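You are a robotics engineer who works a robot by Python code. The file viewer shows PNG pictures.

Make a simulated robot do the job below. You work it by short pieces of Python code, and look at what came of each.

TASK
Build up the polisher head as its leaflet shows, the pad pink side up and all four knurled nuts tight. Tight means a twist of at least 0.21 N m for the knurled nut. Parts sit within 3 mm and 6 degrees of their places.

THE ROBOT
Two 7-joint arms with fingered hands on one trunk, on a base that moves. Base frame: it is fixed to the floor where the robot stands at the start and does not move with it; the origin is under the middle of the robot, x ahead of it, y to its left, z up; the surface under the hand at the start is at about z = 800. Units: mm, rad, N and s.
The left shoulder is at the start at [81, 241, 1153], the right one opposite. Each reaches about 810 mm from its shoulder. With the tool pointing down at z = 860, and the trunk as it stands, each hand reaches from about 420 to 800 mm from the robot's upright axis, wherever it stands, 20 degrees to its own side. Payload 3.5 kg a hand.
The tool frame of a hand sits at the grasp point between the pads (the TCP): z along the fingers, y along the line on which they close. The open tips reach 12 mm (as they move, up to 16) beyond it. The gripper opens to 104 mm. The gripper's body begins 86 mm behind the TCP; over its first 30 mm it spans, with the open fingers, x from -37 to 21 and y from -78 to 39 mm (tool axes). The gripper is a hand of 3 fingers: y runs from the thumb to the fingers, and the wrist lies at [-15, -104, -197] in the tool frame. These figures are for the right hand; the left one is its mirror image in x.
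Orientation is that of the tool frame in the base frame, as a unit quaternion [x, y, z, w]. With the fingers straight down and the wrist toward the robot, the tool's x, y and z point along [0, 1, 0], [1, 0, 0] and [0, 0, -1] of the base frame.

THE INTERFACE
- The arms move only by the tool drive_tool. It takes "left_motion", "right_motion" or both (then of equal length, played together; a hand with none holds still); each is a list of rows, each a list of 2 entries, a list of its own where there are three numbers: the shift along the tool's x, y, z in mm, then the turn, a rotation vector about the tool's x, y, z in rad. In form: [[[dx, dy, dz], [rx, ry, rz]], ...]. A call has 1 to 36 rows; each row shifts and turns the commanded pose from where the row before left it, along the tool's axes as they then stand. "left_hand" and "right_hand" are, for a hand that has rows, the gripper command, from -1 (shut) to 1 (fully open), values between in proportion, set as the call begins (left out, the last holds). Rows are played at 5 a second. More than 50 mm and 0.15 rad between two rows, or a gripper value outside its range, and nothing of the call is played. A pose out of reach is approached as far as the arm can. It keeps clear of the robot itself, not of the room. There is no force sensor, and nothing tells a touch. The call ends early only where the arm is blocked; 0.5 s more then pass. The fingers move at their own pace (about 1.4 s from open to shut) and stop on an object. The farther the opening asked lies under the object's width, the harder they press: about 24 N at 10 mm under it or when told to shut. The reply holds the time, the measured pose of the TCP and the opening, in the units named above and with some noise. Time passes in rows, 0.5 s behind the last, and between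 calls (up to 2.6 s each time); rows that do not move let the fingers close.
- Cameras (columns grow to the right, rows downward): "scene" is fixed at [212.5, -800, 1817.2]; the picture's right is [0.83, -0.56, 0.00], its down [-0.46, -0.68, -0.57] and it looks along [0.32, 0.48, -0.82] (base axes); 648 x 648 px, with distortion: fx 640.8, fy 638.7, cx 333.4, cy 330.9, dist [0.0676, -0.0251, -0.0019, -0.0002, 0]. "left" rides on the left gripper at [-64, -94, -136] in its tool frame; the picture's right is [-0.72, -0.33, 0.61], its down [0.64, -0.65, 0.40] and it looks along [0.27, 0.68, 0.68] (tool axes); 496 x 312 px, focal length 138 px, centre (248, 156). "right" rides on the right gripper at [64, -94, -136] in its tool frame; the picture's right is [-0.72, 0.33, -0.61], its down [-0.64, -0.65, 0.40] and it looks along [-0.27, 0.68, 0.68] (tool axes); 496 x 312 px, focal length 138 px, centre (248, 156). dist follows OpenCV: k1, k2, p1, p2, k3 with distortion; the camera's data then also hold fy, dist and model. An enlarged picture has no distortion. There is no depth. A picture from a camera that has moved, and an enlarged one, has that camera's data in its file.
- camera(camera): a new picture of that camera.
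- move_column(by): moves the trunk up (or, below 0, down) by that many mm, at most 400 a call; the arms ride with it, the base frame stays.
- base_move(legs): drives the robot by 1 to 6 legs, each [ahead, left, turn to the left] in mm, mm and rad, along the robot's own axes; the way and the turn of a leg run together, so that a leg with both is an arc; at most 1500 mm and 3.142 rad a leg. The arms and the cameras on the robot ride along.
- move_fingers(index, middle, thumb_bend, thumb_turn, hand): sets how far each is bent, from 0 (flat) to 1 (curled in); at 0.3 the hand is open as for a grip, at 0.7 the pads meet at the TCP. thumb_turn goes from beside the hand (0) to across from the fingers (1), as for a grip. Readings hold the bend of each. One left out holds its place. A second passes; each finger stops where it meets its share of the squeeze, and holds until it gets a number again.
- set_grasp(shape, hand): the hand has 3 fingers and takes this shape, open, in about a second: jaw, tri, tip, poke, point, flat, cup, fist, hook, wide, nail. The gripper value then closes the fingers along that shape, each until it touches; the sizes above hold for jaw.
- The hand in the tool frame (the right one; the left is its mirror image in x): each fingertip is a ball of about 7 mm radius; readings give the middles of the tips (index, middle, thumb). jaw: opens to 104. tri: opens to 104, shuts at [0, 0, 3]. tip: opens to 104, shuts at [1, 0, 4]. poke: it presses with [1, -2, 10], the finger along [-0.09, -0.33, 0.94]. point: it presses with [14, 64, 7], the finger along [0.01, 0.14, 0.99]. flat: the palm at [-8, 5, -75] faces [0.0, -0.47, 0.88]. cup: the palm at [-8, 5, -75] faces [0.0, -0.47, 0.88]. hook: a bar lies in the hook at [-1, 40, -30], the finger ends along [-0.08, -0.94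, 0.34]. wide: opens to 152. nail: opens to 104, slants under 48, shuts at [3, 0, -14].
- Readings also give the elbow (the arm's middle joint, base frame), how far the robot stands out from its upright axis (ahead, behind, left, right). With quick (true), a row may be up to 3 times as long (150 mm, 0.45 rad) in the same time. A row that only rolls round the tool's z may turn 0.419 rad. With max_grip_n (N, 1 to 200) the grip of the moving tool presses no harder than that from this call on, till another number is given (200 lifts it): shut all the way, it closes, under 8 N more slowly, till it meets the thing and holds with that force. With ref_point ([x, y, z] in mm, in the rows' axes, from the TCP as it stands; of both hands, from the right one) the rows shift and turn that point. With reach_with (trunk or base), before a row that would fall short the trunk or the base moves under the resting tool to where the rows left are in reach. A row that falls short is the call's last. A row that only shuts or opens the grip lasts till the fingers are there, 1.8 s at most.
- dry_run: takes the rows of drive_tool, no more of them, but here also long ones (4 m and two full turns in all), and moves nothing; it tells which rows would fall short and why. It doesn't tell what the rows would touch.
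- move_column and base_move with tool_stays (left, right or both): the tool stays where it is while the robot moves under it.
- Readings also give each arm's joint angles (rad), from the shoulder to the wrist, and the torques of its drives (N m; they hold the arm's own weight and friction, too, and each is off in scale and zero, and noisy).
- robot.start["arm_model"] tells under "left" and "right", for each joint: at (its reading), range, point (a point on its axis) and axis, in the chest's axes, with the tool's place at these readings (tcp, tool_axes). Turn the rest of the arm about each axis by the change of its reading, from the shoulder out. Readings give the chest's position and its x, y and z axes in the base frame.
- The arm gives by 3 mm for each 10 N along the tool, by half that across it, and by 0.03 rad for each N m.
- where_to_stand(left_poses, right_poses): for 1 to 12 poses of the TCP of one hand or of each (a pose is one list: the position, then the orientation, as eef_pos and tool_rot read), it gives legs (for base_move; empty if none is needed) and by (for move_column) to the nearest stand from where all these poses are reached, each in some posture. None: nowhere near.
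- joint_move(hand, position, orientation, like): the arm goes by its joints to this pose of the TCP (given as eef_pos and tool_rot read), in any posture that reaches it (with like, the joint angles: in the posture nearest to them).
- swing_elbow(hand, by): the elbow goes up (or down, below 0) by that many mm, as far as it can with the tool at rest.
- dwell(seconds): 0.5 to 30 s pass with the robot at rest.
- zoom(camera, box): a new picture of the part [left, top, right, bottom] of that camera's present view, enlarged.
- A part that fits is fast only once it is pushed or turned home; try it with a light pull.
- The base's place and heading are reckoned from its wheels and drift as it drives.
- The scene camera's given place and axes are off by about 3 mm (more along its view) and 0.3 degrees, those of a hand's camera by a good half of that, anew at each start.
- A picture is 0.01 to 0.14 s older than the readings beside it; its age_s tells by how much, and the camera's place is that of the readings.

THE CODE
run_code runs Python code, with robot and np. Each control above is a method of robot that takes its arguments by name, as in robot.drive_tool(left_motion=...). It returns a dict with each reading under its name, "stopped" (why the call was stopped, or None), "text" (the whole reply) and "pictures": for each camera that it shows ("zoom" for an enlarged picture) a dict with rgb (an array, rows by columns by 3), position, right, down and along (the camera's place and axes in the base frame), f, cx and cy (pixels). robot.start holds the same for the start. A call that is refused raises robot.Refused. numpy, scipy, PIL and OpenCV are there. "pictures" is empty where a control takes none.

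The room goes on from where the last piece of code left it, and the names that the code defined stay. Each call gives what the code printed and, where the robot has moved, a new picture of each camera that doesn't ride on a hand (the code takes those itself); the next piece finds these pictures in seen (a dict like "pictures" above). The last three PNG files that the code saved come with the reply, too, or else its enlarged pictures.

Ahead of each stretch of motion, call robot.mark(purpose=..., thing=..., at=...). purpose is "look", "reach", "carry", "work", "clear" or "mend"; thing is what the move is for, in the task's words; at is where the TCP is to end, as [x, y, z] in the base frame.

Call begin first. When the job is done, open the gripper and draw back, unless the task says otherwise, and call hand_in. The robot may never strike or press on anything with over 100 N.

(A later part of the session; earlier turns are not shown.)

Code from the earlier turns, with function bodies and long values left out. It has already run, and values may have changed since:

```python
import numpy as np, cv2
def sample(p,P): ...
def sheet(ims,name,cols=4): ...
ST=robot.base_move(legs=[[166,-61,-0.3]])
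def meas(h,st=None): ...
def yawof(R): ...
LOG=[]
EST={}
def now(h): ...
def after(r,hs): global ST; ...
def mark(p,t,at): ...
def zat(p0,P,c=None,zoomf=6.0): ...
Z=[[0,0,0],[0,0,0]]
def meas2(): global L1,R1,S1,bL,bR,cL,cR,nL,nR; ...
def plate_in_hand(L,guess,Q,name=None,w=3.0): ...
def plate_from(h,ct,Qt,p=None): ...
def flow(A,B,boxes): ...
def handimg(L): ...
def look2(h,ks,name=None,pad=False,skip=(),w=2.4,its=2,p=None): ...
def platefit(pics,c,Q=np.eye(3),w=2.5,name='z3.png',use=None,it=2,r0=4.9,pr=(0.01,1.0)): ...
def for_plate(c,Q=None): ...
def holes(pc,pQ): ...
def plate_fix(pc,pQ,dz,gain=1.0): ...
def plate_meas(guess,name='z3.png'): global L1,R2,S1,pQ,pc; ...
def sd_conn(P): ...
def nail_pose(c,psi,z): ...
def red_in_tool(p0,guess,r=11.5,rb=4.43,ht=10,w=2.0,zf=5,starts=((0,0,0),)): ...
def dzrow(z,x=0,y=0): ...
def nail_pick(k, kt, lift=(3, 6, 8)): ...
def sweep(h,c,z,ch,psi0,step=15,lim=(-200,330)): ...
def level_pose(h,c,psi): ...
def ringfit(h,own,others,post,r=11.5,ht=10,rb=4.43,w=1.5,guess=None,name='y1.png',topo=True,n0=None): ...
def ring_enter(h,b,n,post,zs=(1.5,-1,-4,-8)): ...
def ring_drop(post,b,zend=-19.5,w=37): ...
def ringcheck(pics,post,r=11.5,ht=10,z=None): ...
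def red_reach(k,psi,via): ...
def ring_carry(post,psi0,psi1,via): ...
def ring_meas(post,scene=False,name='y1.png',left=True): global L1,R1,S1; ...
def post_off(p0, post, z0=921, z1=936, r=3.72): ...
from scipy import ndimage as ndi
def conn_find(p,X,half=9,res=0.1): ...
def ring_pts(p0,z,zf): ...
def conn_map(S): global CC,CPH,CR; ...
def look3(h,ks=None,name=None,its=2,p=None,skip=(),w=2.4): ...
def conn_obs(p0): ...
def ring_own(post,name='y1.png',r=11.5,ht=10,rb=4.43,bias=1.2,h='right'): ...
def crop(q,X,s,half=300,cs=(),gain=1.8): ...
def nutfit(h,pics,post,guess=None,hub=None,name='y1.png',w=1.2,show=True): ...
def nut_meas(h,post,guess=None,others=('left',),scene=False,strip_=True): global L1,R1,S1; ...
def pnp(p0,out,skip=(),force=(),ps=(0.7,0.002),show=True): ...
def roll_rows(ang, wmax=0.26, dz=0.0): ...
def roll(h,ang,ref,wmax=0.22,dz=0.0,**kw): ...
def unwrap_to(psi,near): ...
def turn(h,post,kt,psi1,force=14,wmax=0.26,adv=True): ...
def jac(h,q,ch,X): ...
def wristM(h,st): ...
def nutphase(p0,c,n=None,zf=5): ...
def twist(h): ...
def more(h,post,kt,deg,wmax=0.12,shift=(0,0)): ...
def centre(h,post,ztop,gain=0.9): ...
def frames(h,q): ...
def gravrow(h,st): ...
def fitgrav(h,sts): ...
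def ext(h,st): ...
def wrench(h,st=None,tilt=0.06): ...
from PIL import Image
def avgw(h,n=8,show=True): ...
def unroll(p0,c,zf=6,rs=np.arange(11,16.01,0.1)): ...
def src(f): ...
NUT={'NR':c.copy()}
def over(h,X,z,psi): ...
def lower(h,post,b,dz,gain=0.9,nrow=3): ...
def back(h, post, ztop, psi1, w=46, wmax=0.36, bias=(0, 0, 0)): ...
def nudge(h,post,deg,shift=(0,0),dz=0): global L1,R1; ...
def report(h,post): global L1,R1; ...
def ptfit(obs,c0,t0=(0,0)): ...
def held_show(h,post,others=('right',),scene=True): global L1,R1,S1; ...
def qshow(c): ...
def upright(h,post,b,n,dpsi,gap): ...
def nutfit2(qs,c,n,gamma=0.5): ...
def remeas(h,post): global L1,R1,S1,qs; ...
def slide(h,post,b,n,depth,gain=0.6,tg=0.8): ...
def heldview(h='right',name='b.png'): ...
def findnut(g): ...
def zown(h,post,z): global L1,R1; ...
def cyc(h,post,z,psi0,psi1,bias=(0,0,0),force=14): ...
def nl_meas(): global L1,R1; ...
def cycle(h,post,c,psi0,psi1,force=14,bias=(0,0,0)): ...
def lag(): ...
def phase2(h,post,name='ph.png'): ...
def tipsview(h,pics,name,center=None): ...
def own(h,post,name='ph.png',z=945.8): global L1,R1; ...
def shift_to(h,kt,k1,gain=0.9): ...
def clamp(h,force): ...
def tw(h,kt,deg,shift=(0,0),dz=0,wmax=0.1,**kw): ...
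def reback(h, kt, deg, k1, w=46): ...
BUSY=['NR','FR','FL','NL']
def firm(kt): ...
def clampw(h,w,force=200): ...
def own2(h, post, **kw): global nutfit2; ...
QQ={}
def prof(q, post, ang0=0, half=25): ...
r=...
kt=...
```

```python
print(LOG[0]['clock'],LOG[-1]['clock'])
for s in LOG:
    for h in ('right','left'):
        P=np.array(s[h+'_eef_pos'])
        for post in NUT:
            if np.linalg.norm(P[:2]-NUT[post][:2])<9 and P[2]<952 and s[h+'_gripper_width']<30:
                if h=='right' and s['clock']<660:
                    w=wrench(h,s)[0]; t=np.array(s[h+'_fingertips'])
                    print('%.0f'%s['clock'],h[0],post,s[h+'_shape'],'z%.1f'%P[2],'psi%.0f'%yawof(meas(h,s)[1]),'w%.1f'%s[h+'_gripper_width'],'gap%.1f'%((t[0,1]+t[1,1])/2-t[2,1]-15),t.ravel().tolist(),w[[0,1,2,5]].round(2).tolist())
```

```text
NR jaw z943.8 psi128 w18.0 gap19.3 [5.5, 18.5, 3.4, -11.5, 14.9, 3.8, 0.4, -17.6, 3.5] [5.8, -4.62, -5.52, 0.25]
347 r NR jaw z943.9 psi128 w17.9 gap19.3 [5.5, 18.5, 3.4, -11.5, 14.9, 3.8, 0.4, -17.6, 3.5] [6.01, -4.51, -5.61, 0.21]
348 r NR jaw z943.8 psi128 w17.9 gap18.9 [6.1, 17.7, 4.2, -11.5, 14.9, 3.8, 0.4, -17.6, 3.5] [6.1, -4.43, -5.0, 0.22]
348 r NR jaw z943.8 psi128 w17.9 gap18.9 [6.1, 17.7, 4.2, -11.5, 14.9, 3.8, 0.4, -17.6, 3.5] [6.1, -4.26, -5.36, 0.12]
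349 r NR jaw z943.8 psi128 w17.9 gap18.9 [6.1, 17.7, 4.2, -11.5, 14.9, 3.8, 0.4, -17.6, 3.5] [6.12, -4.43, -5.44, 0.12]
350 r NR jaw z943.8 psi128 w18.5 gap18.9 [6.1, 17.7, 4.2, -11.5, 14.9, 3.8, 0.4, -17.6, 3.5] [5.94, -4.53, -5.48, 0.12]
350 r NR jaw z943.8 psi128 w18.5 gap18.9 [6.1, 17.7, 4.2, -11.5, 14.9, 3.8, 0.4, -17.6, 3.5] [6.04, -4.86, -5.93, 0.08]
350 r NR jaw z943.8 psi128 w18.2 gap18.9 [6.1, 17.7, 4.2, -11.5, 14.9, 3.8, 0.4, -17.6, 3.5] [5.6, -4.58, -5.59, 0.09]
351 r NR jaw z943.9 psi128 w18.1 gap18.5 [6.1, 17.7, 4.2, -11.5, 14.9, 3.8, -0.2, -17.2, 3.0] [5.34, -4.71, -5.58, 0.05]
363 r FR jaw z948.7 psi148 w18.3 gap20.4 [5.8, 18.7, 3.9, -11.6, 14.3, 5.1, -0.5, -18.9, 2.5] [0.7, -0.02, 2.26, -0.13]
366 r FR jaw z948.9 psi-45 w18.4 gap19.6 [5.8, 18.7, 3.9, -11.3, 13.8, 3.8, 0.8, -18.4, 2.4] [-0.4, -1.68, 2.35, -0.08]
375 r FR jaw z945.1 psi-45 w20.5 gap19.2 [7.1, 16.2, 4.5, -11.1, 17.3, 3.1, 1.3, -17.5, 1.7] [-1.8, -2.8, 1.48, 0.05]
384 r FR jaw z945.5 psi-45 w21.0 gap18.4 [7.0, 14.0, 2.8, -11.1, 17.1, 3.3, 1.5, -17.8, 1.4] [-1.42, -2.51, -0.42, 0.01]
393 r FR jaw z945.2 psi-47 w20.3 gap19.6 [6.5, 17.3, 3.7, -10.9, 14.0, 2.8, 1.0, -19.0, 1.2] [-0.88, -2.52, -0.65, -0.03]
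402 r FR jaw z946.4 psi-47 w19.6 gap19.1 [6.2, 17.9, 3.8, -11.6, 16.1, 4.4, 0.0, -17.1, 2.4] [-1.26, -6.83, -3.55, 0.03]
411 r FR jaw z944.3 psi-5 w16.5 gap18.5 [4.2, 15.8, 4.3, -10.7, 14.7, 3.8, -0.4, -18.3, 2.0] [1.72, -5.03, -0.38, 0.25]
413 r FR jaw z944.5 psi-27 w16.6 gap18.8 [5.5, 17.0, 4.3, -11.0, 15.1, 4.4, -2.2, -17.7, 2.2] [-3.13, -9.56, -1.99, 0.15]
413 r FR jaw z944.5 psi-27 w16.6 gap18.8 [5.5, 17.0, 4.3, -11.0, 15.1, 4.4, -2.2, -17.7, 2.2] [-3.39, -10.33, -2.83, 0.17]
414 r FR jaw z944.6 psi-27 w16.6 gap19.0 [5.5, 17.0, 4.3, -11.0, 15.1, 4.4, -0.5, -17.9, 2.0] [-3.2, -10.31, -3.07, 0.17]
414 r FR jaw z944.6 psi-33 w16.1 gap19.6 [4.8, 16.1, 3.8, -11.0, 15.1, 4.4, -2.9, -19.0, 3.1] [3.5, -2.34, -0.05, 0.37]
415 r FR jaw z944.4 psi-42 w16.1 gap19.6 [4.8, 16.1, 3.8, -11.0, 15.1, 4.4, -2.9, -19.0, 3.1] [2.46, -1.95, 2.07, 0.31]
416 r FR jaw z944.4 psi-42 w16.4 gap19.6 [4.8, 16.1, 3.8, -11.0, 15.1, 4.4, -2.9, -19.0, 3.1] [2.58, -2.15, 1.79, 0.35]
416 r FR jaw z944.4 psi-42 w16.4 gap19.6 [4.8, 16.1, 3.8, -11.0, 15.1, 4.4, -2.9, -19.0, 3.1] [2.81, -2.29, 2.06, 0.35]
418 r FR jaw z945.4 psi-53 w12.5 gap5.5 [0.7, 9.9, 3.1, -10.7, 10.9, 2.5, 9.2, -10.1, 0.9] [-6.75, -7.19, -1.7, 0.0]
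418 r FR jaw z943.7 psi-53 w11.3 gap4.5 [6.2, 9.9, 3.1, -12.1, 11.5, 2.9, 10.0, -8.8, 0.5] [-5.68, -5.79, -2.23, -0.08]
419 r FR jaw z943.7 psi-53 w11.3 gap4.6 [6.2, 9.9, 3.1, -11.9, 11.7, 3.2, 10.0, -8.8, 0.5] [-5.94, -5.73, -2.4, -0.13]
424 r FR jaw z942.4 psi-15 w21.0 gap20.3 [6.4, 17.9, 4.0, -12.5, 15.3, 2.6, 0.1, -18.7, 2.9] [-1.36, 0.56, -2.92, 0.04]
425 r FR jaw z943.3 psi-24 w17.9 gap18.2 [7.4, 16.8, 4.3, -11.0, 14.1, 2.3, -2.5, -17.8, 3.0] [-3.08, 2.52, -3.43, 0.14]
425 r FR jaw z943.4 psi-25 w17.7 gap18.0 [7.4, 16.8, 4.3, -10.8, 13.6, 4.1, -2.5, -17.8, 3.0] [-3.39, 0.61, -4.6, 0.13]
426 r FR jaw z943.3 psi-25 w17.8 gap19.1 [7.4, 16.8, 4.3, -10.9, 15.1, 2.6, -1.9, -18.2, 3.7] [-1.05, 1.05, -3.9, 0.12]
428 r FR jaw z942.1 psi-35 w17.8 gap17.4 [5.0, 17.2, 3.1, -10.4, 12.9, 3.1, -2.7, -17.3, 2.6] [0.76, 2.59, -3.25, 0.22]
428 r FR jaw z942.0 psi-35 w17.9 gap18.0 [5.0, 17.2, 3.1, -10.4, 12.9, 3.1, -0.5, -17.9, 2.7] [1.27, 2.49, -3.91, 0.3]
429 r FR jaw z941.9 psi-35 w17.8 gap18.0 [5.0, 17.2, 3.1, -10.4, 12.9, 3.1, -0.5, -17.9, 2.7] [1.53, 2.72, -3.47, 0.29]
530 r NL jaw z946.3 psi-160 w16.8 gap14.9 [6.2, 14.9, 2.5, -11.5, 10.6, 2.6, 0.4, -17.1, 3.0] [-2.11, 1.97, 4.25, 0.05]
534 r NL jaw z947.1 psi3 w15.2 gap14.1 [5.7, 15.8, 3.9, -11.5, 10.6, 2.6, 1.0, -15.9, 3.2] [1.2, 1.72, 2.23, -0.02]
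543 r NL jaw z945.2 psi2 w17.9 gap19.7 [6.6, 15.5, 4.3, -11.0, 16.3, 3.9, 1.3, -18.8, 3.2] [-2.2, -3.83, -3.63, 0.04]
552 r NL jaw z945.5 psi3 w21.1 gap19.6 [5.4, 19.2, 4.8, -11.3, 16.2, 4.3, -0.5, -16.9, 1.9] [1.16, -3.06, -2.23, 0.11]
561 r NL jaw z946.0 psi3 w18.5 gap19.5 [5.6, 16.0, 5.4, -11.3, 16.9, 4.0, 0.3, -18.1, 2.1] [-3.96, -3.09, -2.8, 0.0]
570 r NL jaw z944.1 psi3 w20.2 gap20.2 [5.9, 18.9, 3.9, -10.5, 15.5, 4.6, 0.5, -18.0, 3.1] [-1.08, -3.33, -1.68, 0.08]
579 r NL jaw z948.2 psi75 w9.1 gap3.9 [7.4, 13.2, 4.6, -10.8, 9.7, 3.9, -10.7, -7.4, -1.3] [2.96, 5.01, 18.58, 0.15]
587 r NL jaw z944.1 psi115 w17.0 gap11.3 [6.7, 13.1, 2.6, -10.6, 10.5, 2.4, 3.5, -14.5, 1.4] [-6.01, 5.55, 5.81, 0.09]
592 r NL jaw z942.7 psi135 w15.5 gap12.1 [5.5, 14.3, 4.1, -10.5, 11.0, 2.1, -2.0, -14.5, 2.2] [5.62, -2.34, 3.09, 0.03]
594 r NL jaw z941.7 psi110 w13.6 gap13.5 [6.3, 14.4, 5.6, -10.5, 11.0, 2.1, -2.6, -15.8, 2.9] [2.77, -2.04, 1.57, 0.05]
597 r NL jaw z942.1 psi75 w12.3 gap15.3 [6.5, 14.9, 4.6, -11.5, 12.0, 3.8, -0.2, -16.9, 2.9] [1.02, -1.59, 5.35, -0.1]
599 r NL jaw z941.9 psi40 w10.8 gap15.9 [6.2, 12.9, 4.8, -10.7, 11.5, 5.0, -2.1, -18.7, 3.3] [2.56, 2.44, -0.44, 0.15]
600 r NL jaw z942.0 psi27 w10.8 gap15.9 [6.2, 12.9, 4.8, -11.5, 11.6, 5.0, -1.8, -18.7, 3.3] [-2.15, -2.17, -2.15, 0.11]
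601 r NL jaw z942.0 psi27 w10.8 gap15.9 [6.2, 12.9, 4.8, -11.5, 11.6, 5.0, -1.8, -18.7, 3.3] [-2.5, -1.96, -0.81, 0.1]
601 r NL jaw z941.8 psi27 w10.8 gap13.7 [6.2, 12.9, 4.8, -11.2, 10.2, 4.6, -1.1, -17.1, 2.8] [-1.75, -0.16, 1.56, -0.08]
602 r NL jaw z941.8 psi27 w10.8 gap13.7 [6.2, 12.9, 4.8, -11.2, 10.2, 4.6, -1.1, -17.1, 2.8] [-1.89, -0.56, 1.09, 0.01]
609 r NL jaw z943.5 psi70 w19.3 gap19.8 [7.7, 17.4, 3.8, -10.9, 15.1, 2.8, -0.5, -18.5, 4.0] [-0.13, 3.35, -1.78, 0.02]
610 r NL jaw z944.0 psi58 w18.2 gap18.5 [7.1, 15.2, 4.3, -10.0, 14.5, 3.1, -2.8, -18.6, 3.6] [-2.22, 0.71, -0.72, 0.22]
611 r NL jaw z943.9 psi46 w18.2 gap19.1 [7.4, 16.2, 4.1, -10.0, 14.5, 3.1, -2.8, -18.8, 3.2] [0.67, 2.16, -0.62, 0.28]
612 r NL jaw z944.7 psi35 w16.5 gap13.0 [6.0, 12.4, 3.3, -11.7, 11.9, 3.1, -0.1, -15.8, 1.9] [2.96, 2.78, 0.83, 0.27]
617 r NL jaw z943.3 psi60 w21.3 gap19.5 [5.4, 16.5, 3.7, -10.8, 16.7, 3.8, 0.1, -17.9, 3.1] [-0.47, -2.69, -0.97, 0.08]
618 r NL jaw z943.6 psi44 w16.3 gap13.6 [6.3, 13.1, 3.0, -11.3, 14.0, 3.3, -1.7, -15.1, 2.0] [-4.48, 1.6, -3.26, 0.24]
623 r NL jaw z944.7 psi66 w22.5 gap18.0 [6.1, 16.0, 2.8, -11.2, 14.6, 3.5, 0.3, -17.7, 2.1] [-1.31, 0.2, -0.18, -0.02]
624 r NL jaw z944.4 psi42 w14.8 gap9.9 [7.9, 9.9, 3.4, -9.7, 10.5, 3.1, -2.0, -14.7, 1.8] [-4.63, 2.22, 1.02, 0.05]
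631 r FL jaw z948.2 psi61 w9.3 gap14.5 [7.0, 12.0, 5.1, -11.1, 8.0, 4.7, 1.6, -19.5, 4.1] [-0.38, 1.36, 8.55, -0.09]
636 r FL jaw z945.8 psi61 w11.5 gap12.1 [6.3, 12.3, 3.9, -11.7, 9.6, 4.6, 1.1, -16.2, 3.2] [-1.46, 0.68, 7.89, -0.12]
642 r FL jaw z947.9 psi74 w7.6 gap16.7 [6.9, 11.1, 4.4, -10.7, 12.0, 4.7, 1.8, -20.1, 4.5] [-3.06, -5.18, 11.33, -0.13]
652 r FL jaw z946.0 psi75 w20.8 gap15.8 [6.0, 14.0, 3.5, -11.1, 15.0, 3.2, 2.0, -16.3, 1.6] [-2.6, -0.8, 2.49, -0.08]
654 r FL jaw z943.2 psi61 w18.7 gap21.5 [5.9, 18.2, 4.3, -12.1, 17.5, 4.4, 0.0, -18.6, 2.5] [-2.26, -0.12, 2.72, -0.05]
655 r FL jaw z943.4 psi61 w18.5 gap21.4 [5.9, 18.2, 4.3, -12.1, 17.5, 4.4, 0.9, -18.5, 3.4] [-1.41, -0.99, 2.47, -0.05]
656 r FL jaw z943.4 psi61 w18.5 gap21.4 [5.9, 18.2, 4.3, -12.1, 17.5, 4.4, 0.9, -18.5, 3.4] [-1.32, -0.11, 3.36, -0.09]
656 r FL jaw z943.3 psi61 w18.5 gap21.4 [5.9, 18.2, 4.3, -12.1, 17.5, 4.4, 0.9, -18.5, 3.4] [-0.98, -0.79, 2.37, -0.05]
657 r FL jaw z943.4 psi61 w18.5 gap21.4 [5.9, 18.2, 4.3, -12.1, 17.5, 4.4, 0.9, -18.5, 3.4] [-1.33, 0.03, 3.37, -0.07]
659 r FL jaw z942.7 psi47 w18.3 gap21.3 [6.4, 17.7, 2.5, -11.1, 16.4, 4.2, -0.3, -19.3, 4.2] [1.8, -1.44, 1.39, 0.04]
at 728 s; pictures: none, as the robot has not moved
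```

```python
for s in LOG:
    for h in ('left','right'):
        P=np.array(s[h+'_eef_pos'])
        for post in NUT:
            if np.linalg.norm(P[:2]-NUT[post][:2])<9 and P[2]<975 and s[h+'_gripper_width']<30:
                if h=='left' or s['clock']<348:
                    w=wrench(h,s)[0]; t=np.array(s[h+'_fingertips'])
                    print('%.0f'%s['clock'],h[0],post,s[h+'_shape'],'z%.1f'%P[2],'psi%.0f'%yawof(meas(h,s)[1]),'w%.1f'%s[h+'_gripper_width'],'gap%.1f'%((t[0,1]+t[1,1])/2-t[2,1]-15),t.ravel().tolist(),w[[0,1,2,5]].round(2).tolist())
import linecache
ks=[k for k in linecache.cache if str(k).startswith('code')]; print(ks[:3],ks[-3:],len(ks))
```

```text
.9 psi105 w12.8 gap11.5 [6.3, 10.0, 3.6, -11.0, 11.8, 2.8, 0.0, -15.6, 2.4] [0.29, 0.61, 1.31, 0.05]
215 r FR nail z940.6 psi25 w18.4 gap10.2 [3.1, 14.9, -14.1, -9.1, -3.2, -53.9, 2.7, -19.4, -15.3] [0.11, -0.4, -0.39, 0.01]
216 r FR nail z927.9 psi25 w18.4 gap10.2 [3.1, 14.9, -14.1, -9.1, -3.2, -53.9, 2.7, -19.4, -15.3] [-0.29, -1.71, 0.12, -0.02]
217 r FR nail z919.1 psi25 w18.4 gap10.2 [3.1, 14.9, -14.1, -9.1, -3.2, -53.9, 2.7, -19.4, -15.3] [-0.0, -0.61, 0.31, -0.0]
234 r FL nail z943.0 psi35 w17.6 gap9.0 [3.2, 14.6, -14.1, -9.1, -3.3, -54.8, 1.8, -18.4, -15.5] [-0.45, -0.97, -1.02, 0.09]
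235 r FL nail z928.9 psi35 w17.7 gap9.0 [3.2, 14.6, -14.1, -9.1, -3.3, -54.8, 1.8, -18.4, -15.5] [-1.24, -0.78, 1.92, -0.1]
236 r FL nail z920.0 psi35 w17.2 gap9.9 [3.2, 14.6, -14.1, -8.9, -1.5, -57.8, 2.4, -18.4, -15.3] [-2.31, -0.11, 0.84, -0.08]
248 r NL nail z941.3 psi81 w17.8 gap10.1 [2.6, 15.5, -13.0, -9.9, -2.1, -57.2, 2.5, -18.4, -14.7] [-0.29, -0.1, -0.31, -0.06]
249 r NL nail z941.3 psi81 w17.8 gap10.1 [2.6, 15.5, -13.0, -9.9, -2.1, -57.2, 2.5, -18.4, -14.7] [0.05, 0.52, 0.63, -0.06]
250 r NL nail z930.0 psi81 w17.8 gap10.1 [2.6, 15.5, -13.0, -9.9, -2.1, -57.2, 2.5, -18.4, -14.7] [-0.03, -0.41, 0.44, -0.0]
251 r NL nail z922.2 psi81 w18.0 gap10.1 [2.6, 15.5, -13.0, -9.9, -2.1, -57.2, 2.5, -18.4, -14.7] [-1.2, 1.89, 2.32, -0.08]
263 r NR nail z942.4 psi120 w16.6 gap7.8 [3.5, 15.1, -13.7, -9.6, -3.5, -56.4, 2.9, -17.0, -14.6] [-0.51, 0.18, 0.32, 0.0]
263 r NR nail z938.3 psi120 w16.6 gap7.8 [3.5, 15.1, -13.7, -9.6, -3.5, -56.4, 2.9, -17.0, -14.6] [-0.35, 0.36, 0.48, -0.02]
264 r NR nail z929.6 psi120 w16.6 gap7.8 [3.5, 15.1, -13.7, -9.6, -3.5, -56.4, 2.9, -17.0, -14.6] [0.29, -0.03, -0.5, 0.06]
265 r NR nail z920.7 psi120 w16.6 gap7.8 [3.5, 15.1, -13.7, -9.6, -3.5, -56.4, 2.9, -17.0, -14.6] [-0.2, 0.04, -0.35, -0.05]
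277 r NR jaw z962.9 psi-170 w18.6 gap19.6 [6.3, 15.9, 4.3, -11.5, 16.1, 4.4, 0.2, -18.6, 3.1] [0.26, -0.07, -0.87, -0.08]
278 r NR jaw z951.9 psi-170 w18.6 gap19.6 [6.3, 15.9, 4.3, -11.5, 16.1, 4.4, 0.2, -18.6, 3.1] [-0.34, -0.14, -0.15, -0.04]
279 r NR jaw z948.2 psi-170 w18.7 gap19.1 [5.8, 14.9, 3.3, -11.5, 16.1, 4.4, 0.2, -18.6, 3.1] [-0.98, 0.41, 2.92, -0.07]
282 r NR jaw z947.9 psi30 w18.7 gap19.7 [4.3, 15.5, 3.5, -9.6, 15.9, 3.5, 1.9, -19.0, 3.3] [2.38, -0.55, 0.74, 0.07]
291 r NR jaw z944.9 psi28 w18.9 gap18.7 [5.8, 15.4, 4.2, -11.0, 14.3, 5.0, 1.0, -18.8, 3.9] [2.94, -1.05, 2.56, 0.01]
300 r NR jaw z945.1 psi28 w21.7 gap18.8 [7.2, 16.7, 4.3, -10.4, 19.4, 3.7, 0.4, -15.8, 3.4] [0.41, -4.08, 0.81, 0.06]
309 r NR jaw z944.6 psi28 w22.9 gap19.8 [6.1, 17.7, 3.3, -12.3, 17.0, 3.1, -0.1, -17.4, 2.2] [-1.97, -5.24, -0.05, 0.04]
318 r NR jaw z945.3 psi28 w20.7 gap19.3 [5.1, 15.5, 4.4, -11.1, 16.8, 4.4, -1.2, -18.2, 1.8] [1.46, 0.64, 3.13, 0.07]
324 r NR jaw z942.0 psi120 w17.6 gap18.4 [5.7, 14.3, 3.8, -11.9, 14.7, 3.4, 1.0, -18.9, 2.3] [-3.31, 0.44, -3.38, 0.08]
326 r NR jaw z942.7 psi95 w17.3 gap18.6 [5.7, 14.3, 3.8, -11.9, 14.7, 3.4, 0.7, -19.1, 2.8] [-4.17, 2.39, -1.16, 0.1]
327 r NR jaw z943.5 psi65 w17.0 gap18.6 [5.7, 14.3, 3.8, -11.9, 14.7, 3.4, 0.7, -19.1, 2.8] [-2.99, 4.71, 0.1, 0.11]
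329 r NR jaw z943.1 psi28 w16.5 gap17.4 [4.7, 12.4, 3.8, -11.9, 14.7, 3.4, -1.6, -18.8, 2.6] [-1.68, 4.31, -3.0, 0.08]
336 r NR jaw z943.9 psi148 w17.5 gap20.3 [5.0, 15.2, 3.6, -11.3, 16.2, 4.2, -3.4, -19.6, 3.0] [0.18, 3.26, -3.54, 0.23]
337 r NR jaw z943.9 psi148 w17.5 gap20.3 [5.0, 15.2, 3.6, -11.3, 16.2, 4.2, -3.4, -19.6, 3.0] [0.05, 3.42, -3.02, 0.24]
338 r NR jaw z943.9 psi148 w17.5 gap18.8 [5.0, 15.2, 3.6, -11.9, 13.8, 4.6, -2.2, -19.3, 2.4] [0.32, 3.73, -2.64, 0.28]
338 r NR jaw z943.9 psi148 w17.4 gap18.8 [5.0, 15.2, 3.6, -11.9, 13.8, 4.6, -2.2, -19.3, 2.4] [0.52, 3.65, -3.21, 0.25]
339 r NR jaw z943.9 psi148 w17.7 gap18.3 [5.0, 15.2, 3.6, -11.9, 13.8, 4.6, -1.1, -18.8, 3.2] [1.13, 3.71, -3.48, 0.28]
339 r NR jaw z943.9 psi148 w17.6 gap18.3 [5.0, 15.2, 3.6, -11.9, 13.8, 4.6, -1.1, -18.8, 3.2] [1.42, 3.56, -3.78, 0.28]
340 r NR jaw z943.9 psi148 w17.7 gap18.3 [5.0, 15.2, 3.6, -11.9, 13.8, 4.6, -1.1, -18.8, 3.2] [1.52, 3.51, -3.86, 0.26]
340 r NR jaw z944.6 psi148 w17.7 gap18.3 [5.0, 15.2, 3.6, -11.9, 13.8, 4.6, 0.1, -18.8, 2.3] [2.43, 3.56, -3.51, 0.33]
341 r NR jaw z944.6 psi148 w17.6 gap19.0 [5.0, 15.2, 3.6, -11.7, 14.3, 2.8, 1.0, -19.3, 3.2] [2.83, 3.58, -3.82, 0.3]
341 r NR jaw z944.6 psi148 w17.5 gap18.2 [5.0, 15.2, 3.6, -11.7, 14.3, 2.8, 0.2, -18.5, 2.9] [2.8, 3.57, -3.77, 0.33]
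342 r NR jaw z944.6 psi148 w17.5 gap18.2 [5.0, 15.2, 3.6, -11.7, 14.3, 2.8, 0.2, -18.5, 2.9] [3.0, 3.31, -4.08, 0.32]
343 r NR jaw z944.0 psi129 w17.9 gap18.7 [5.9, 18.0, 4.1, -12.3, 15.7, 4.5, -2.3, -16.8, 2.9] [4.4, -4.35, -5.12, 0.46]
343 r NR jaw z944.0 psi129 w17.9 gap18.7 [5.9, 18.0, 4.1, -12.3, 15.7, 4.5, -2.3, -16.8, 2.9] [3.43, -4.03, -4.47, 0.39]
344 r NR jaw z943.9 psi129 w17.9 gap19.7 [5.9, 18.0, 4.1, -11.6, 15.7, 3.5, -1.0, -17.8, 2.9] [3.97, -4.06, -4.43, 0.36]
344 r NR jaw z943.8 psi128 w17.9 gap18.4 [5.9, 18.0, 4.1, -11.6, 15.7, 3.5, 0.4, -16.5, 3.7] [4.65, -4.36, -4.85, 0.33]
345 r NR jaw z943.8 psi128 w18.0 gap18.4 [5.9, 18.0, 4.1, -11.6, 15.7, 3.5, 0.4, -16.5, 3.7] [5.13, -4.63, -5.19, 0.31]
345 r NR jaw z943.8 psi128 w18.0 gap18.0 [5.9, 18.0, 4.1, -11.5, 14.9, 3.8, 0.4, -16.5, 3.7] [5.16, -4.29, -4.98, 0.28]
346 r NR jaw z943.8 psi128 w18.0 gap19.0 [5.9, 18.0, 4.1, -11.5, 14.9, 3.8, 0.4, -17.6, 3.5] [5.54, -4.43, -5.1, 0.27]
346 r NR jaw z943.8 psi128 w18.0 gap19.0 [5.9, 18.0, 4.1, -11.5, 14.9, 3.8, 0.4, -17.6, 3.5] [5.76, -4.75, -5.52, 0.25]
347 r NR jaw z943.8 psi128 w18.0 gap19.3 [5.5, 18.5, 3.4, -11.5, 14.9, 3.8, 0.4, -17.6, 3.5] [5.8, -4.62, -5.52, 0.25]
347 r NR jaw z943.9 psi128 w17.9 gap19.3 [5.5, 18.5, 3.4, -11.5, 14.9, 3.8, 0.4, -17.6, 3.5] [6.01, -4.51, -5.61, 0.21]
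440 l FL jaw z962.4 psi45 w15.4 gap11.9 [-5.7, 12.9, 2.4, 10.8, 8.6, 2.3, -0.3, -16.2, 3.2] [-0.09, 0.75, -0.29, 0.06]
441 l FL jaw z961.9 psi45 w15.4 gap11.9 [-5.7, 12.9, 2.4, 10.8, 8.6, 2.3, -0.3, -16.2, 3.2] [-0.25, 0.42, 0.58, 0.05]
442 l FL jaw z958.5 psi45 w13.8 gap9.5 [-6.8, 14.7, 4.1, 10.8, 8.6, 2.3, 1.8, -12.9, 2.9] [0.15, 1.57, 3.22, 0.11]
444 l FL jaw z959.1 psi20 w12.6 gap10.2 [-6.1, 15.0, 3.6, 10.6, 7.9, 2.0, 0.2, -13.8, 3.4] [0.69, 0.04, 1.37, 0.13]
444 l FL jaw z957.7 psi20 w12.3 gap10.2 [-6.1, 15.0, 3.6, 10.6, 7.9, 2.0, 0.2, -13.8, 3.4] [0.52, -0.45, 0.22, 0.03]
445 l FL jaw z953.1 psi21 w12.0 gap10.1 [-6.1, 15.0, 3.6, 9.7, 7.5, 1.5, 0.2, -13.8, 3.4] [1.02, 0.18, -0.55, 0.14]
446 l FL jaw z949.5 psi21 w11.8 gap10.1 [-4.8, 14.8, 4.2, 11.1, 8.4, 2.4, 0.6, -13.5, 1.7] [2.77, 1.2, 0.34, 0.15]
455 l FL jaw z948.3 psi-152 w19.1 gap20.5 [-5.6, 18.3, 4.5, 11.3, 15.2, 2.6, -0.9, -18.8, 2.9] [3.21, -5.62, 2.04, 0.13]
464 l FL jaw z946.4 psi-152 w21.2 gap19.6 [-6.9, 17.0, 4.3, 11.8, 16.5, 3.4, -0.9, -17.9, 2.9] [2.69, -2.53, 0.2, 0.12]
472 l FL jaw z946.1 psi-152 w21.0 gap19.8 [-7.6, 18.0, 4.5, 11.1, 15.8, 4.3, -0.9, -17.9, 2.0] [7.94, -2.24, 3.04, 0.06]
481 l FL jaw z945.0 psi-152 w22.6 gap19.6 [-6.6, 17.5, 3.2, 11.4, 16.9, 4.0, -1.0, -17.4, 2.5] [3.97, -2.14, 1.87, 0.05]
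490 l FL jaw z944.9 psi-152 w18.9 gap19.8 [-5.3, 15.4, 3.3, 11.1, 13.8, 4.7, -0.1, -20.2, 3.5] [-1.06, -2.03, 1.19, -0.04]
498 l FL jaw z943.8 psi-152 w18.1 gap18.5 [-6.9, 14.9, 5.1, 11.0, 17.0, 3.8, -0.3, -17.5, 2.4] [7.04, -3.65, 4.32, -0.03]
506 l FL jaw z944.7 psi-85 w15.0 gap10.5 [-7.2, 14.4, 4.0, 11.6, 10.4, 2.6, -2.8, -13.1, 1.3] [2.39, 2.36, 0.63, 0.15]
510 l FL jaw z941.0 psi-60 w19.9 gap20.8 [-5.9, 17.7, 4.3, 11.4, 15.1, 3.6, 0.2, -19.4, 2.4] [-0.32, 0.09, -0.76, -0.03]
512 l FL jaw z940.9 psi-80 w19.9 gap22.2 [-6.3, 18.3, 3.7, 10.3, 14.8, 4.4, -3.1, -20.6, 2.8] [-3.53, 3.15, 2.8, 0.12]
513 l FL jaw z943.4 psi-93 w14.3 gap16.4 [-8.7, 14.7, 4.0, 14.3, 14.1, 3.7, -6.6, -17.0, 2.7] [-3.89, 5.59, 4.12, 0.07]
514 l FL jaw z942.6 psi-106 w13.1 gap14.2 [-7.5, 13.5, 3.9, 13.5, 11.8, 4.5, -8.1, -16.6, 2.6] [-2.08, 5.77, 2.28, 0.13]
['code0', 'code1', 'code2'] ['code323', 'code324', 'code325'] 326
at 728 s; pictures: none, as the robot has not moved
```

```python
import re
pr=look3('right',skip=BUSY); Image.fromarray(cv2.resize(pr['rgb'],None,fx=2.5,fy=2.5)).save('full.png')
for post in NUT:
    d=NUT[post]-pr['position']; x=np.array([d@pr['right'],d@pr['down'],d@pr['along']]); print(post,np.linalg.norm(d).round(),np.degrees(np.arcsin(-d[2]/np.linalg.norm(d))).round(),(pr['f']*x[:2]/x[2]+[pr['cx'],pr['cy']]).round(),x[2]>0)
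def walk(v,name,dep=0):
    if isinstance(v,dict):
        if 'rgb' in v and 'position' in v:
            if v['f']>500:
                for post in NUT:
                    d=NUT[post]-np.array(v['position']); 
                    if np.linalg.norm(d)<260 and d@np.array(v['along'])/np.linalg.norm(d)>0.97: print(name,post,np.round(v['position']),v['f'])
        elif dep<2:
            for k,x in list(v.items())[:60]: walk(x,name+'.'+str(k),dep+1)
    elif isinstance(v,(list,tuple)) and dep<2:
        for i,x in enumerate(v[:200]): walk(x,name+'[%d]'%i,dep+1)
for k,v in list(globals().items()):
    if not k.startswith('_'): walk(v,k)
```

```text
right tcp [ 616.4 -213.9  943.4] read [ 617.1 -215.3  944. ] yaw 80.6
NR 181.0 47.0 [-659.  195.] True
FR 153.0 59.0 [ 67. 465.] True
FL 174.0 49.0 [243. 184.] True
NL 199.0 42.0 [138.  77.] True
qs[1] FL [ 530. -284. 1084.] 827.3
QQ.('FL', 'r') FL [ 579. -106. 1077.] 827.3
QQ.('FR', 'r') FL [ 579. -106. 1077.] 827.3
QQ.('NL', 'r') FL [ 579. -106. 1077.] 827.3
QQ.('NR', 'r') FL [ 579. -106. 1077.] 827.3
at 733 s; pictures: full.png
```

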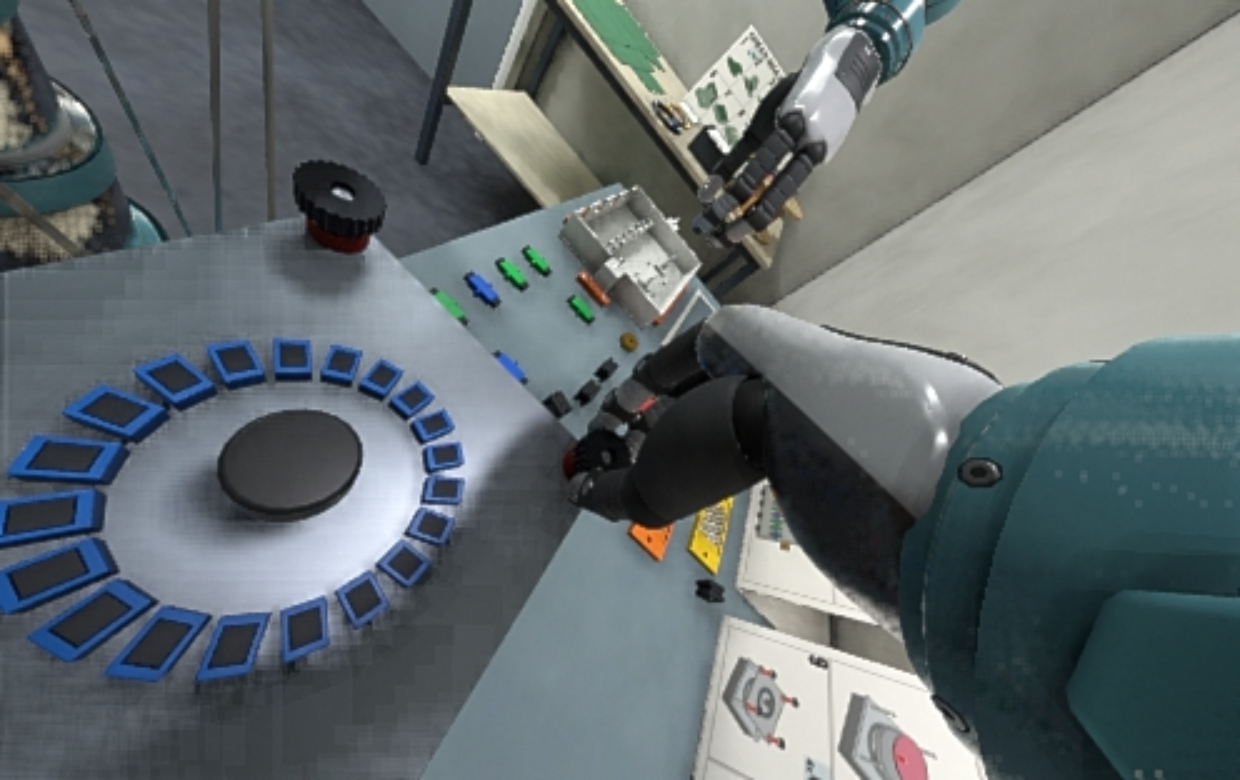

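```python
def rect(q,c,half=8,res=0.025,z=0):
    # plan view of the plane through c, the viewing direction pointing up the picture
    d=c-q['position']; u=np.r_[d[:2]/np.linalg.norm(d[:2]),0]; v=np.cross(u,[0,0,1.]); g=np.arange(-half,half,res); A,B=np.meshgrid(g,-g)
    P=c+A.reshape(-1,1)*v+B.reshape(-1,1)*u; return sample(q,P).reshape(len(g),len(g),3),np.degrees(np.arcsin(-d[2]/np.linalg.norm(d)))
RS={}
for post in ('FL','NL'):
    acc=[]
    for k in range(4):
        q=zat(pr,NUT[post]-[0,0,2],zoomf=6 if k%2==0 else 9); cc,n,e=nutfit2([q],NUT[post].copy(),np.array([0,0,1.])); d=cc-q['position']; X=q['position']+d*(945.8-q['position'][2])/d[2]
        I,el=rect(q,X); acc.append(I); print(post,X.round(2),round(el,1),q['f'])
    RS[post]=(acc,el)
Image.fromarray(np.hstack([np.vstack([np.clip(255*(RS[p][0][k]/255)**0.5,0,255) for k in (0,1)]) for p in RS]).astype(np.uint8)).save('d.png')
```

```text
FL [ 617.53 -213.13  945.8 ] 49.2 827.3
FL [ 617.51 -213.28  945.8 ] 49.2 1226.2
FL [ 617.68 -213.1   945.8 ] 49.2 827.3
FL [ 617.6  -213.21  945.8 ] 49.2 1226.2
NL [ 464.15 -167.58  945.8 ] 41.5 827.3
NL [ 464.29 -167.86  945.8 ] 41.6 1226.2
NL [ 464.29 -167.81  945.8 ] 41.6 827.3
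NL [ 464.32 -167.83  945.8 ] 41.6 1226.2
at 754 s; pictures: d.png
```

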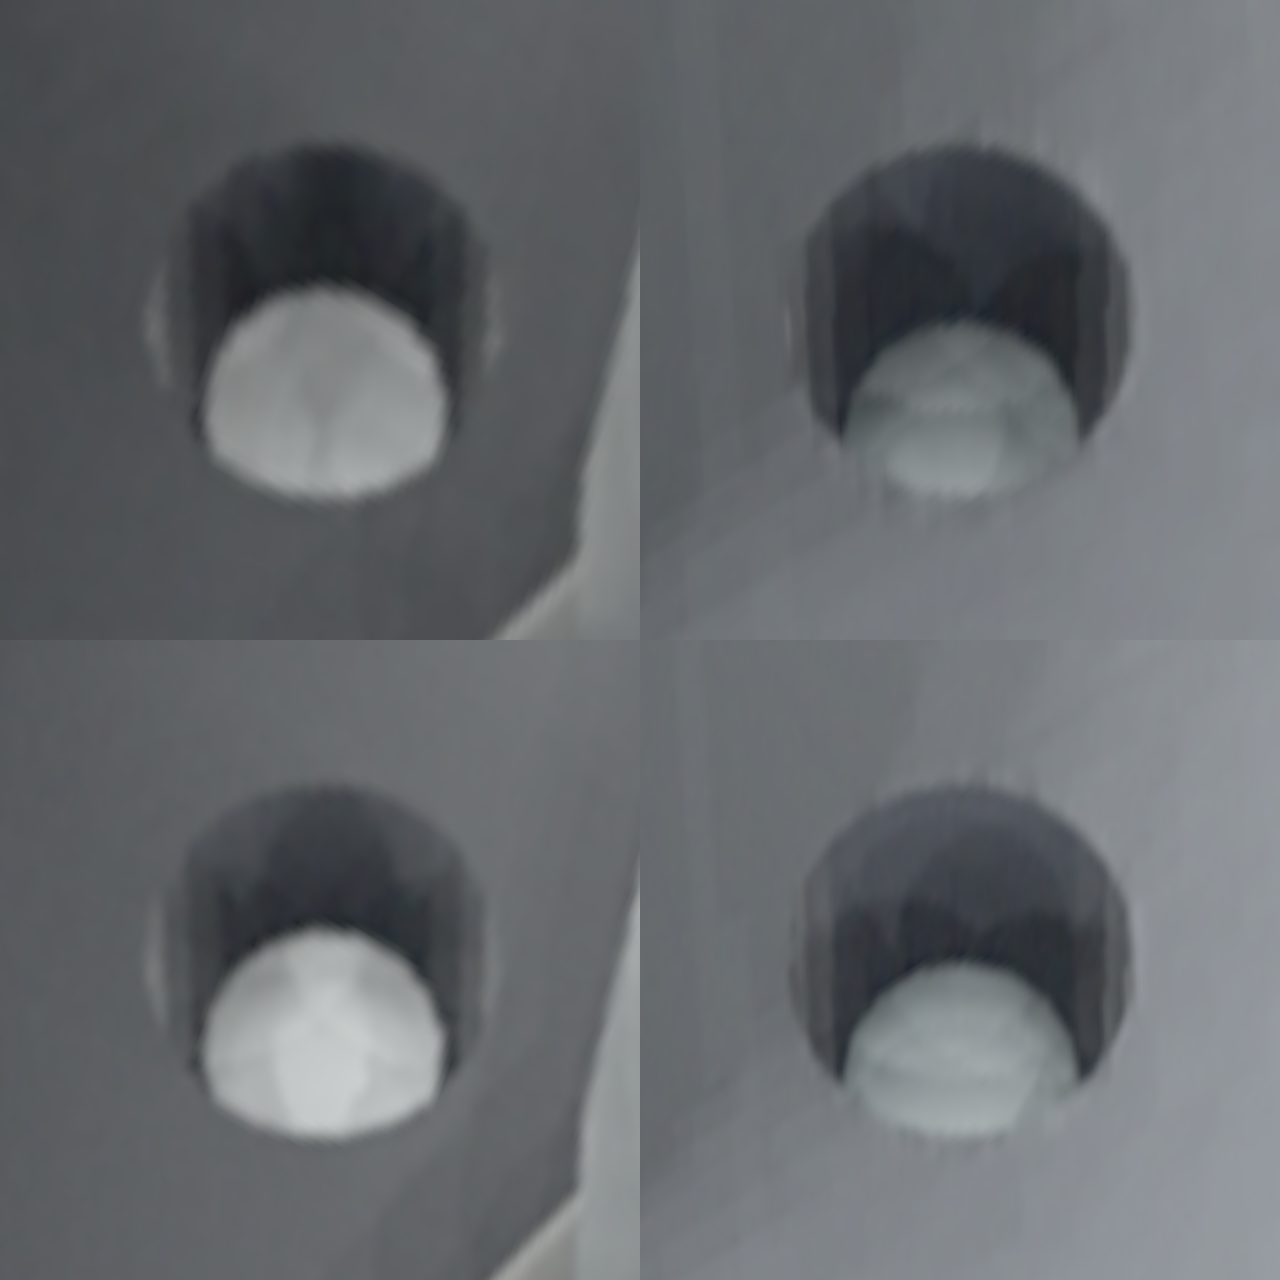

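```python
kt=own2('right','FL',name='ph0.png'); print(ST['right_fingertips'])
mark('mend','knurled nut',now('right')[0])
r=robot.drive_tool(right_motion=[Z],right_hand=-1+2*36/104,max_grip_n=200); after(r,0); EST.pop('right',None)
kt=own2('right','FL',name='ph1.png')
def circfit(I,c0,r0,a0,a1,sign,band=18,rfix=None):
    G=ndi.gaussian_filter(I.mean(2),2); c=np.array(c0,float); r_=r0
    for it in range(4):
        A=np.radians(np.linspace(a0,a1,120)); rs=np.arange(-band,band+.1,0.5); pts=[]; ws=[]
        for a in A:
            u=np.array([np.cos(a),-np.sin(a)]); xy=c+(r_+rs)[:,None]*u; g=ndi.map_coordinates(G,[xy[:,1],xy[:,0]],order=1); dg=np.clip(sign*np.gradient(g),0,None)**2
            if dg.sum()<1e-6: continue
            pts.append(c+(r_+(rs*dg).sum()/dg.sum())*u); ws.append(min(np.sqrt(dg.max()),0.5))
        pts=np.array(pts); ws=np.array(ws)/max(ws)
        from scipy.optimize import least_squares as lsq
        s=lsq(lambda x:ws*(np.linalg.norm(pts-x[:2],axis=1)-(rfix or x[2])),[*c,r_],loss='soft_l1'); c=s.x[:2]; r_=rfix or s.x[2]
    return c,r_
def depth(q,post,show=None):
    cc,n,e=nutfit2([q],NUT[post].copy(),np.array([0,0,1.])); d=cc-q['position']; X=q['position']+d*(945.8-q['position'][2])/d[2]; I,el=rect(q,X)
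    off=2.5/np.tan(np.radians(el))/0.025
    ct,rt=circfit(I,(322,320+off),120,5,175,-1); cf,rf=circfit(I,(320,320),176,55,125,+1,rfix=176); cn,rn=circfit(I,(320,320),176,245,295,-1,rfix=176)
    top=cf[1]-176; bot=cn[1]+176; cy=(top+bot)/2; ttop=ct[1]-rt; t=np.tan(np.radians(el))
    return dict(el=round(el,1),rh=round((bot-top)/2*.025,2),rt=round(rt*.025,2),dx=round((ct[0]-(cf[0]+cn[0])/2)*.025,2),d_free=round((ct[1]-cy)*.025*t,2),d_r3=round((ttop+119-cy)*.025*t,2))
pr=look3('right',skip=BUSY)
for post in ('FL','NL'):
    for k in range(4): print(post,depth(zat(pr,NUT[post]-[0,0,2],zoomf=6 if k%2==0 else 9),post))
print('old FL',depth(QQ['FL','r'],'FL'))
```

```text
right tcp [ 616.4 -214.1  943.6] read [ 617.1 -215.3  944. ] yaw 80.5
 t 726.5 cmd 80 yaw 80.49 read 79.79 kt [-1.1  1.  -2.2] w [-6.62  4.46  9.07  0.01] phase -1.5 (0.18) radial [16.4 17.2 18.7] thumb [ -0.4 -17.7   4.5] width 13.6
[[7.2, 15.1, 3.8], [-12.3, 14.0, 4.6], [-0.4, -17.7, 4.5]]
right tcp [ 619.4 -213.7  940.6] read [ 619.7 -215.1  940.9] yaw 80.4
 t 764.4 cmd 80 yaw 80.38 read 79.79 kt [ 1.7  0.1 -5.2] w [-0.05 -0.05 -0.3  -0.02] phase -1.0 (0.19) radial [25.1 26.8 25.4] thumb [  0.  -25.3   3.3] width 31.5
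right tcp [ 619.4 -213.7  940.6] read [ 619.7 -215.1  940.9] yaw 80.4
FL {'el': np.float64(49.4), 'rh': np.float64(4.38), 'rt': np.float64(2.94), 'dx': np.float64(-0.01), 'd_free': np.float64(2.62), 'd_r3': np.float64(2.65)}
FL {'el': np.float64(49.4), 'rh': np.float64(4.38), 'rt': np.float64(2.93), 'dx': np.float64(-0.01), 'd_free': np.float64(2.72), 'd_r3': np.float64(2.77)}
FL {'el': np.float64(49.4), 'rh': np.float64(4.39), 'rt': np.float64(2.94), 'dx': np.float64(-0.01), 'd_free': np.float64(2.62), 'd_r3': np.float64(2.66)}
FL {'el': np.float64(49.4), 'rh': np.float64(4.39), 'rt': np.float64(2.93), 'dx': np.float64(-0.0), 'd_free': np.float64(2.72), 'd_r3': np.float64(2.77)}
NL {'el': np.float64(40.9), 'rh': np.float64(4.38), 'rt': np.float64(2.91), 'dx': np.float64(0.04), 'd_free': np.float64(2.75), 'd_r3': np.float64(2.81)}
NL {'el': np.float64(40.9), 'rh': np.float64(4.38), 'rt': np.float64(2.81), 'dx': np.float64(0.04), 'd_free': np.float64(2.71), 'd_r3': np.float64(2.85)}
NL {'el': np.float64(40.9), 'rh': np.float64(4.38), 'rt': np.float64(2.91), 'dx': np.float64(0.03), 'd_free': np.float64(2.76), 'd_r3': np.float64(2.81)}
NL {'el': np.float64(40.9), 'rh': np.float64(4.38), 'rt': np.float64(2.81), 'dx': np.float64(0.04), 'd_free': np.float64(2.71), 'd_r3': np.float64(2.85)}
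old FL {'el': np.float64(49.0), 'rh': np.float64(4.36), 'rt': np.float64(2.92), 'dx': np.float64(-0.07), 'd_free': np.float64(2.63), 'd_r3': np.float64(2.69)}
at 764 s; pictures: scene, ph0.png, ph1.png
```

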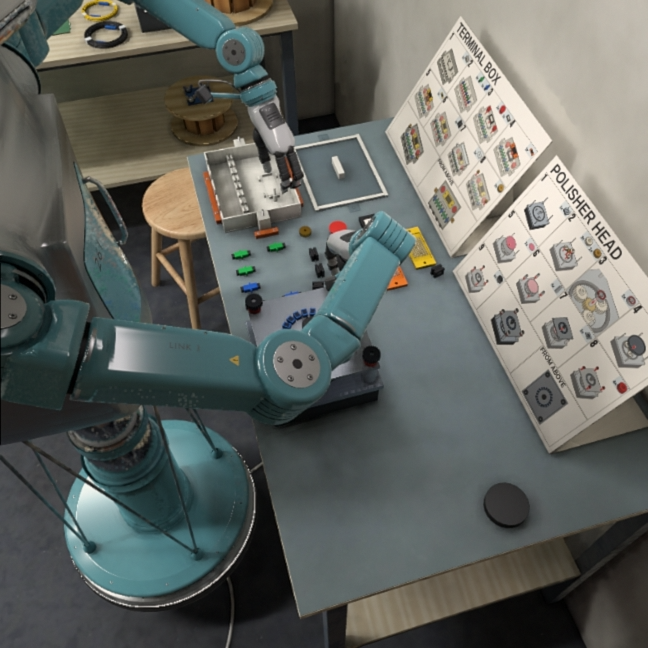

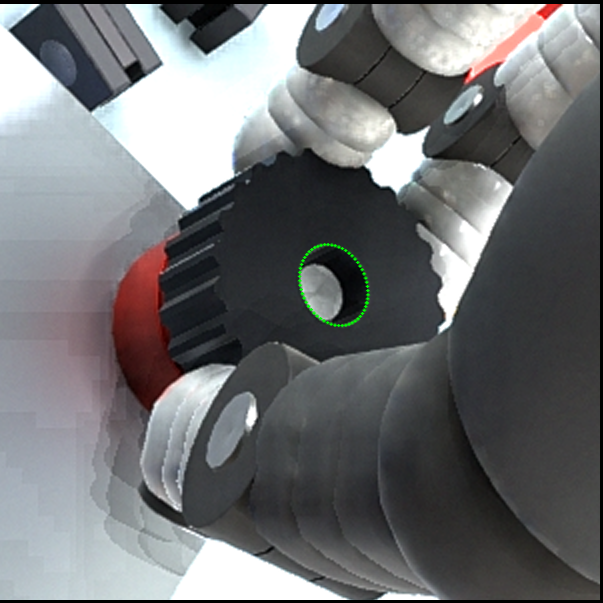

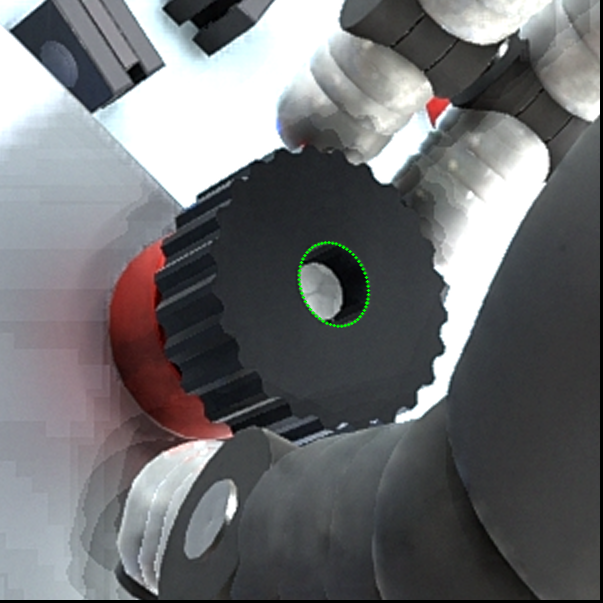

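```python
K1=np.array([-0.9,0.3,-2.6])
shift_to('right',kt,K1,gain=0.9)
kt=own2('right','FL',name='ph0.png'); m0=avgw('right',2); print(now('right')[1].round(3))
```

```text
right tcp [ 617.  -213.6  942.8] read [ 618.1 -214.7  943.2] yaw 80.4
 t 764.8 cmd 80 yaw 80.40 read 79.79 kt [-0.6  0.4 -3. ] w [ 0.24 -1.09 -1.63  0.04] phase -1.1 (0.23) radial [25.2 25.5 25.7] thumb [  0.  -25.3   3.3] width 31.5
mean [19.76 -1.22  7.12  0.88  0.58  0.4   0.13] sd [0.01 0.19 0.06 0.01 0.02 0.01 0.01]
T each [0.01, -0.0]
w [ 0.05  0.15 -0.36  0.01  0.    0.  ] e [ 0.47 -0.29  0.07  0.05  0.03 -0.02  0.02]
[[-0.986  0.167  0.005]
 [ 0.167  0.986  0.001]
 [-0.005  0.002 -1.   ]]
at 766 s; pictures: scene, ph0.png
```

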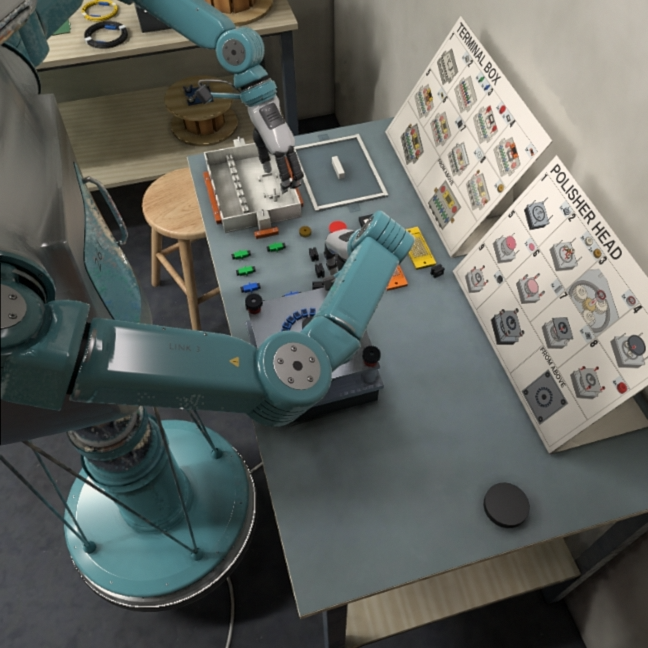

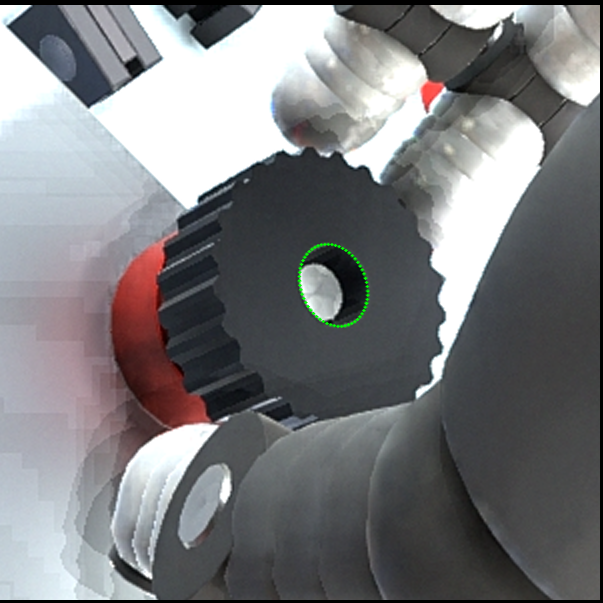

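```python
clamp('right',200)
print(ST['right_fingertips'],ST['right_bend'],ST['right_gripper_width'],wrench('right')[0].round(2))
kt=own2('right','FL',name='ph0.png')
```

```text
[[7.6, 12.7, 4.7], [-11.4, 10.6, 5.0], [0.1, -19.4, 3.8]] [0.64, 0.66, 0.63, 1.0] 11.4 [-3.38  2.49  9.55 -0.   -0.   -0.  ]
right tcp [ 616.  -214.1  947.5] read [ 617.1 -214.5  946.6] yaw 80.1
 t 767.0 cmd 80 yaw 80.15 read 79.67 kt [-1.8  1.   1.7] w [-3.38  2.49  9.55 -0.  ] phase 2.0 (0.17) radial [15.  13.6 20.5] thumb [  0.1 -19.4   3.8] width 11.4
at 769 s; pictures: scene, ph0.png
```

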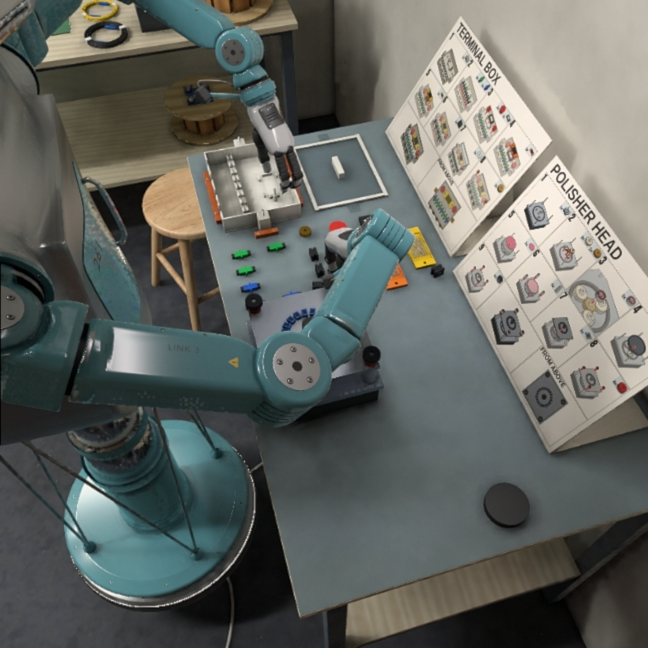

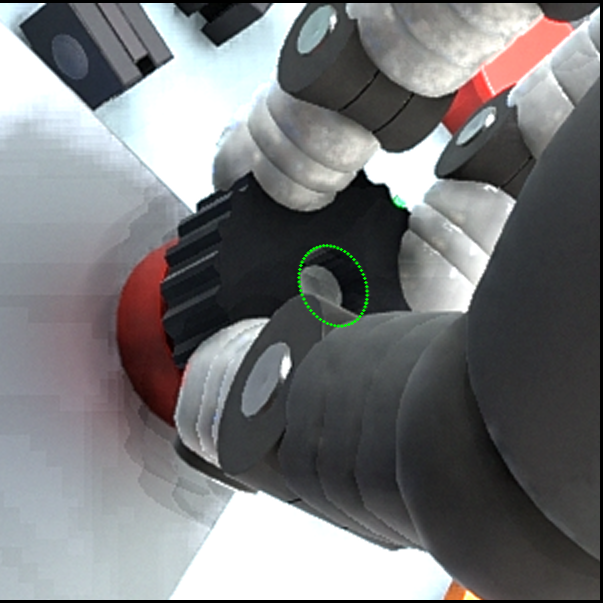

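```python
pl=look3('left',skip=BUSY); ims=[]
for k in range(2):
    q=zat(pl,NUT['FL']-[0,0,3],zoomf=9); ims.append(crop(q,NUT['FL']-[0,0,2],2.4,gain=1.3))
pr=look3('right',skip=BUSY)
for k in range(2):
    q=zat(pr,NUT['FL']-[0,0,3],zoomf=6); ims.append(crop(q,NUT['FL']-[0,0,6],2.0,gain=1.3))
sheet(ims,'e.png',2)
```

```text
left tcp [637.   37.1 985.4] read [636.6  36.6 985.4] yaw -85.5
right tcp [ 615.3 -214.   948. ] read [ 617.1 -214.5  946.6] yaw 80.5
at 774 s; pictures: e.png
```

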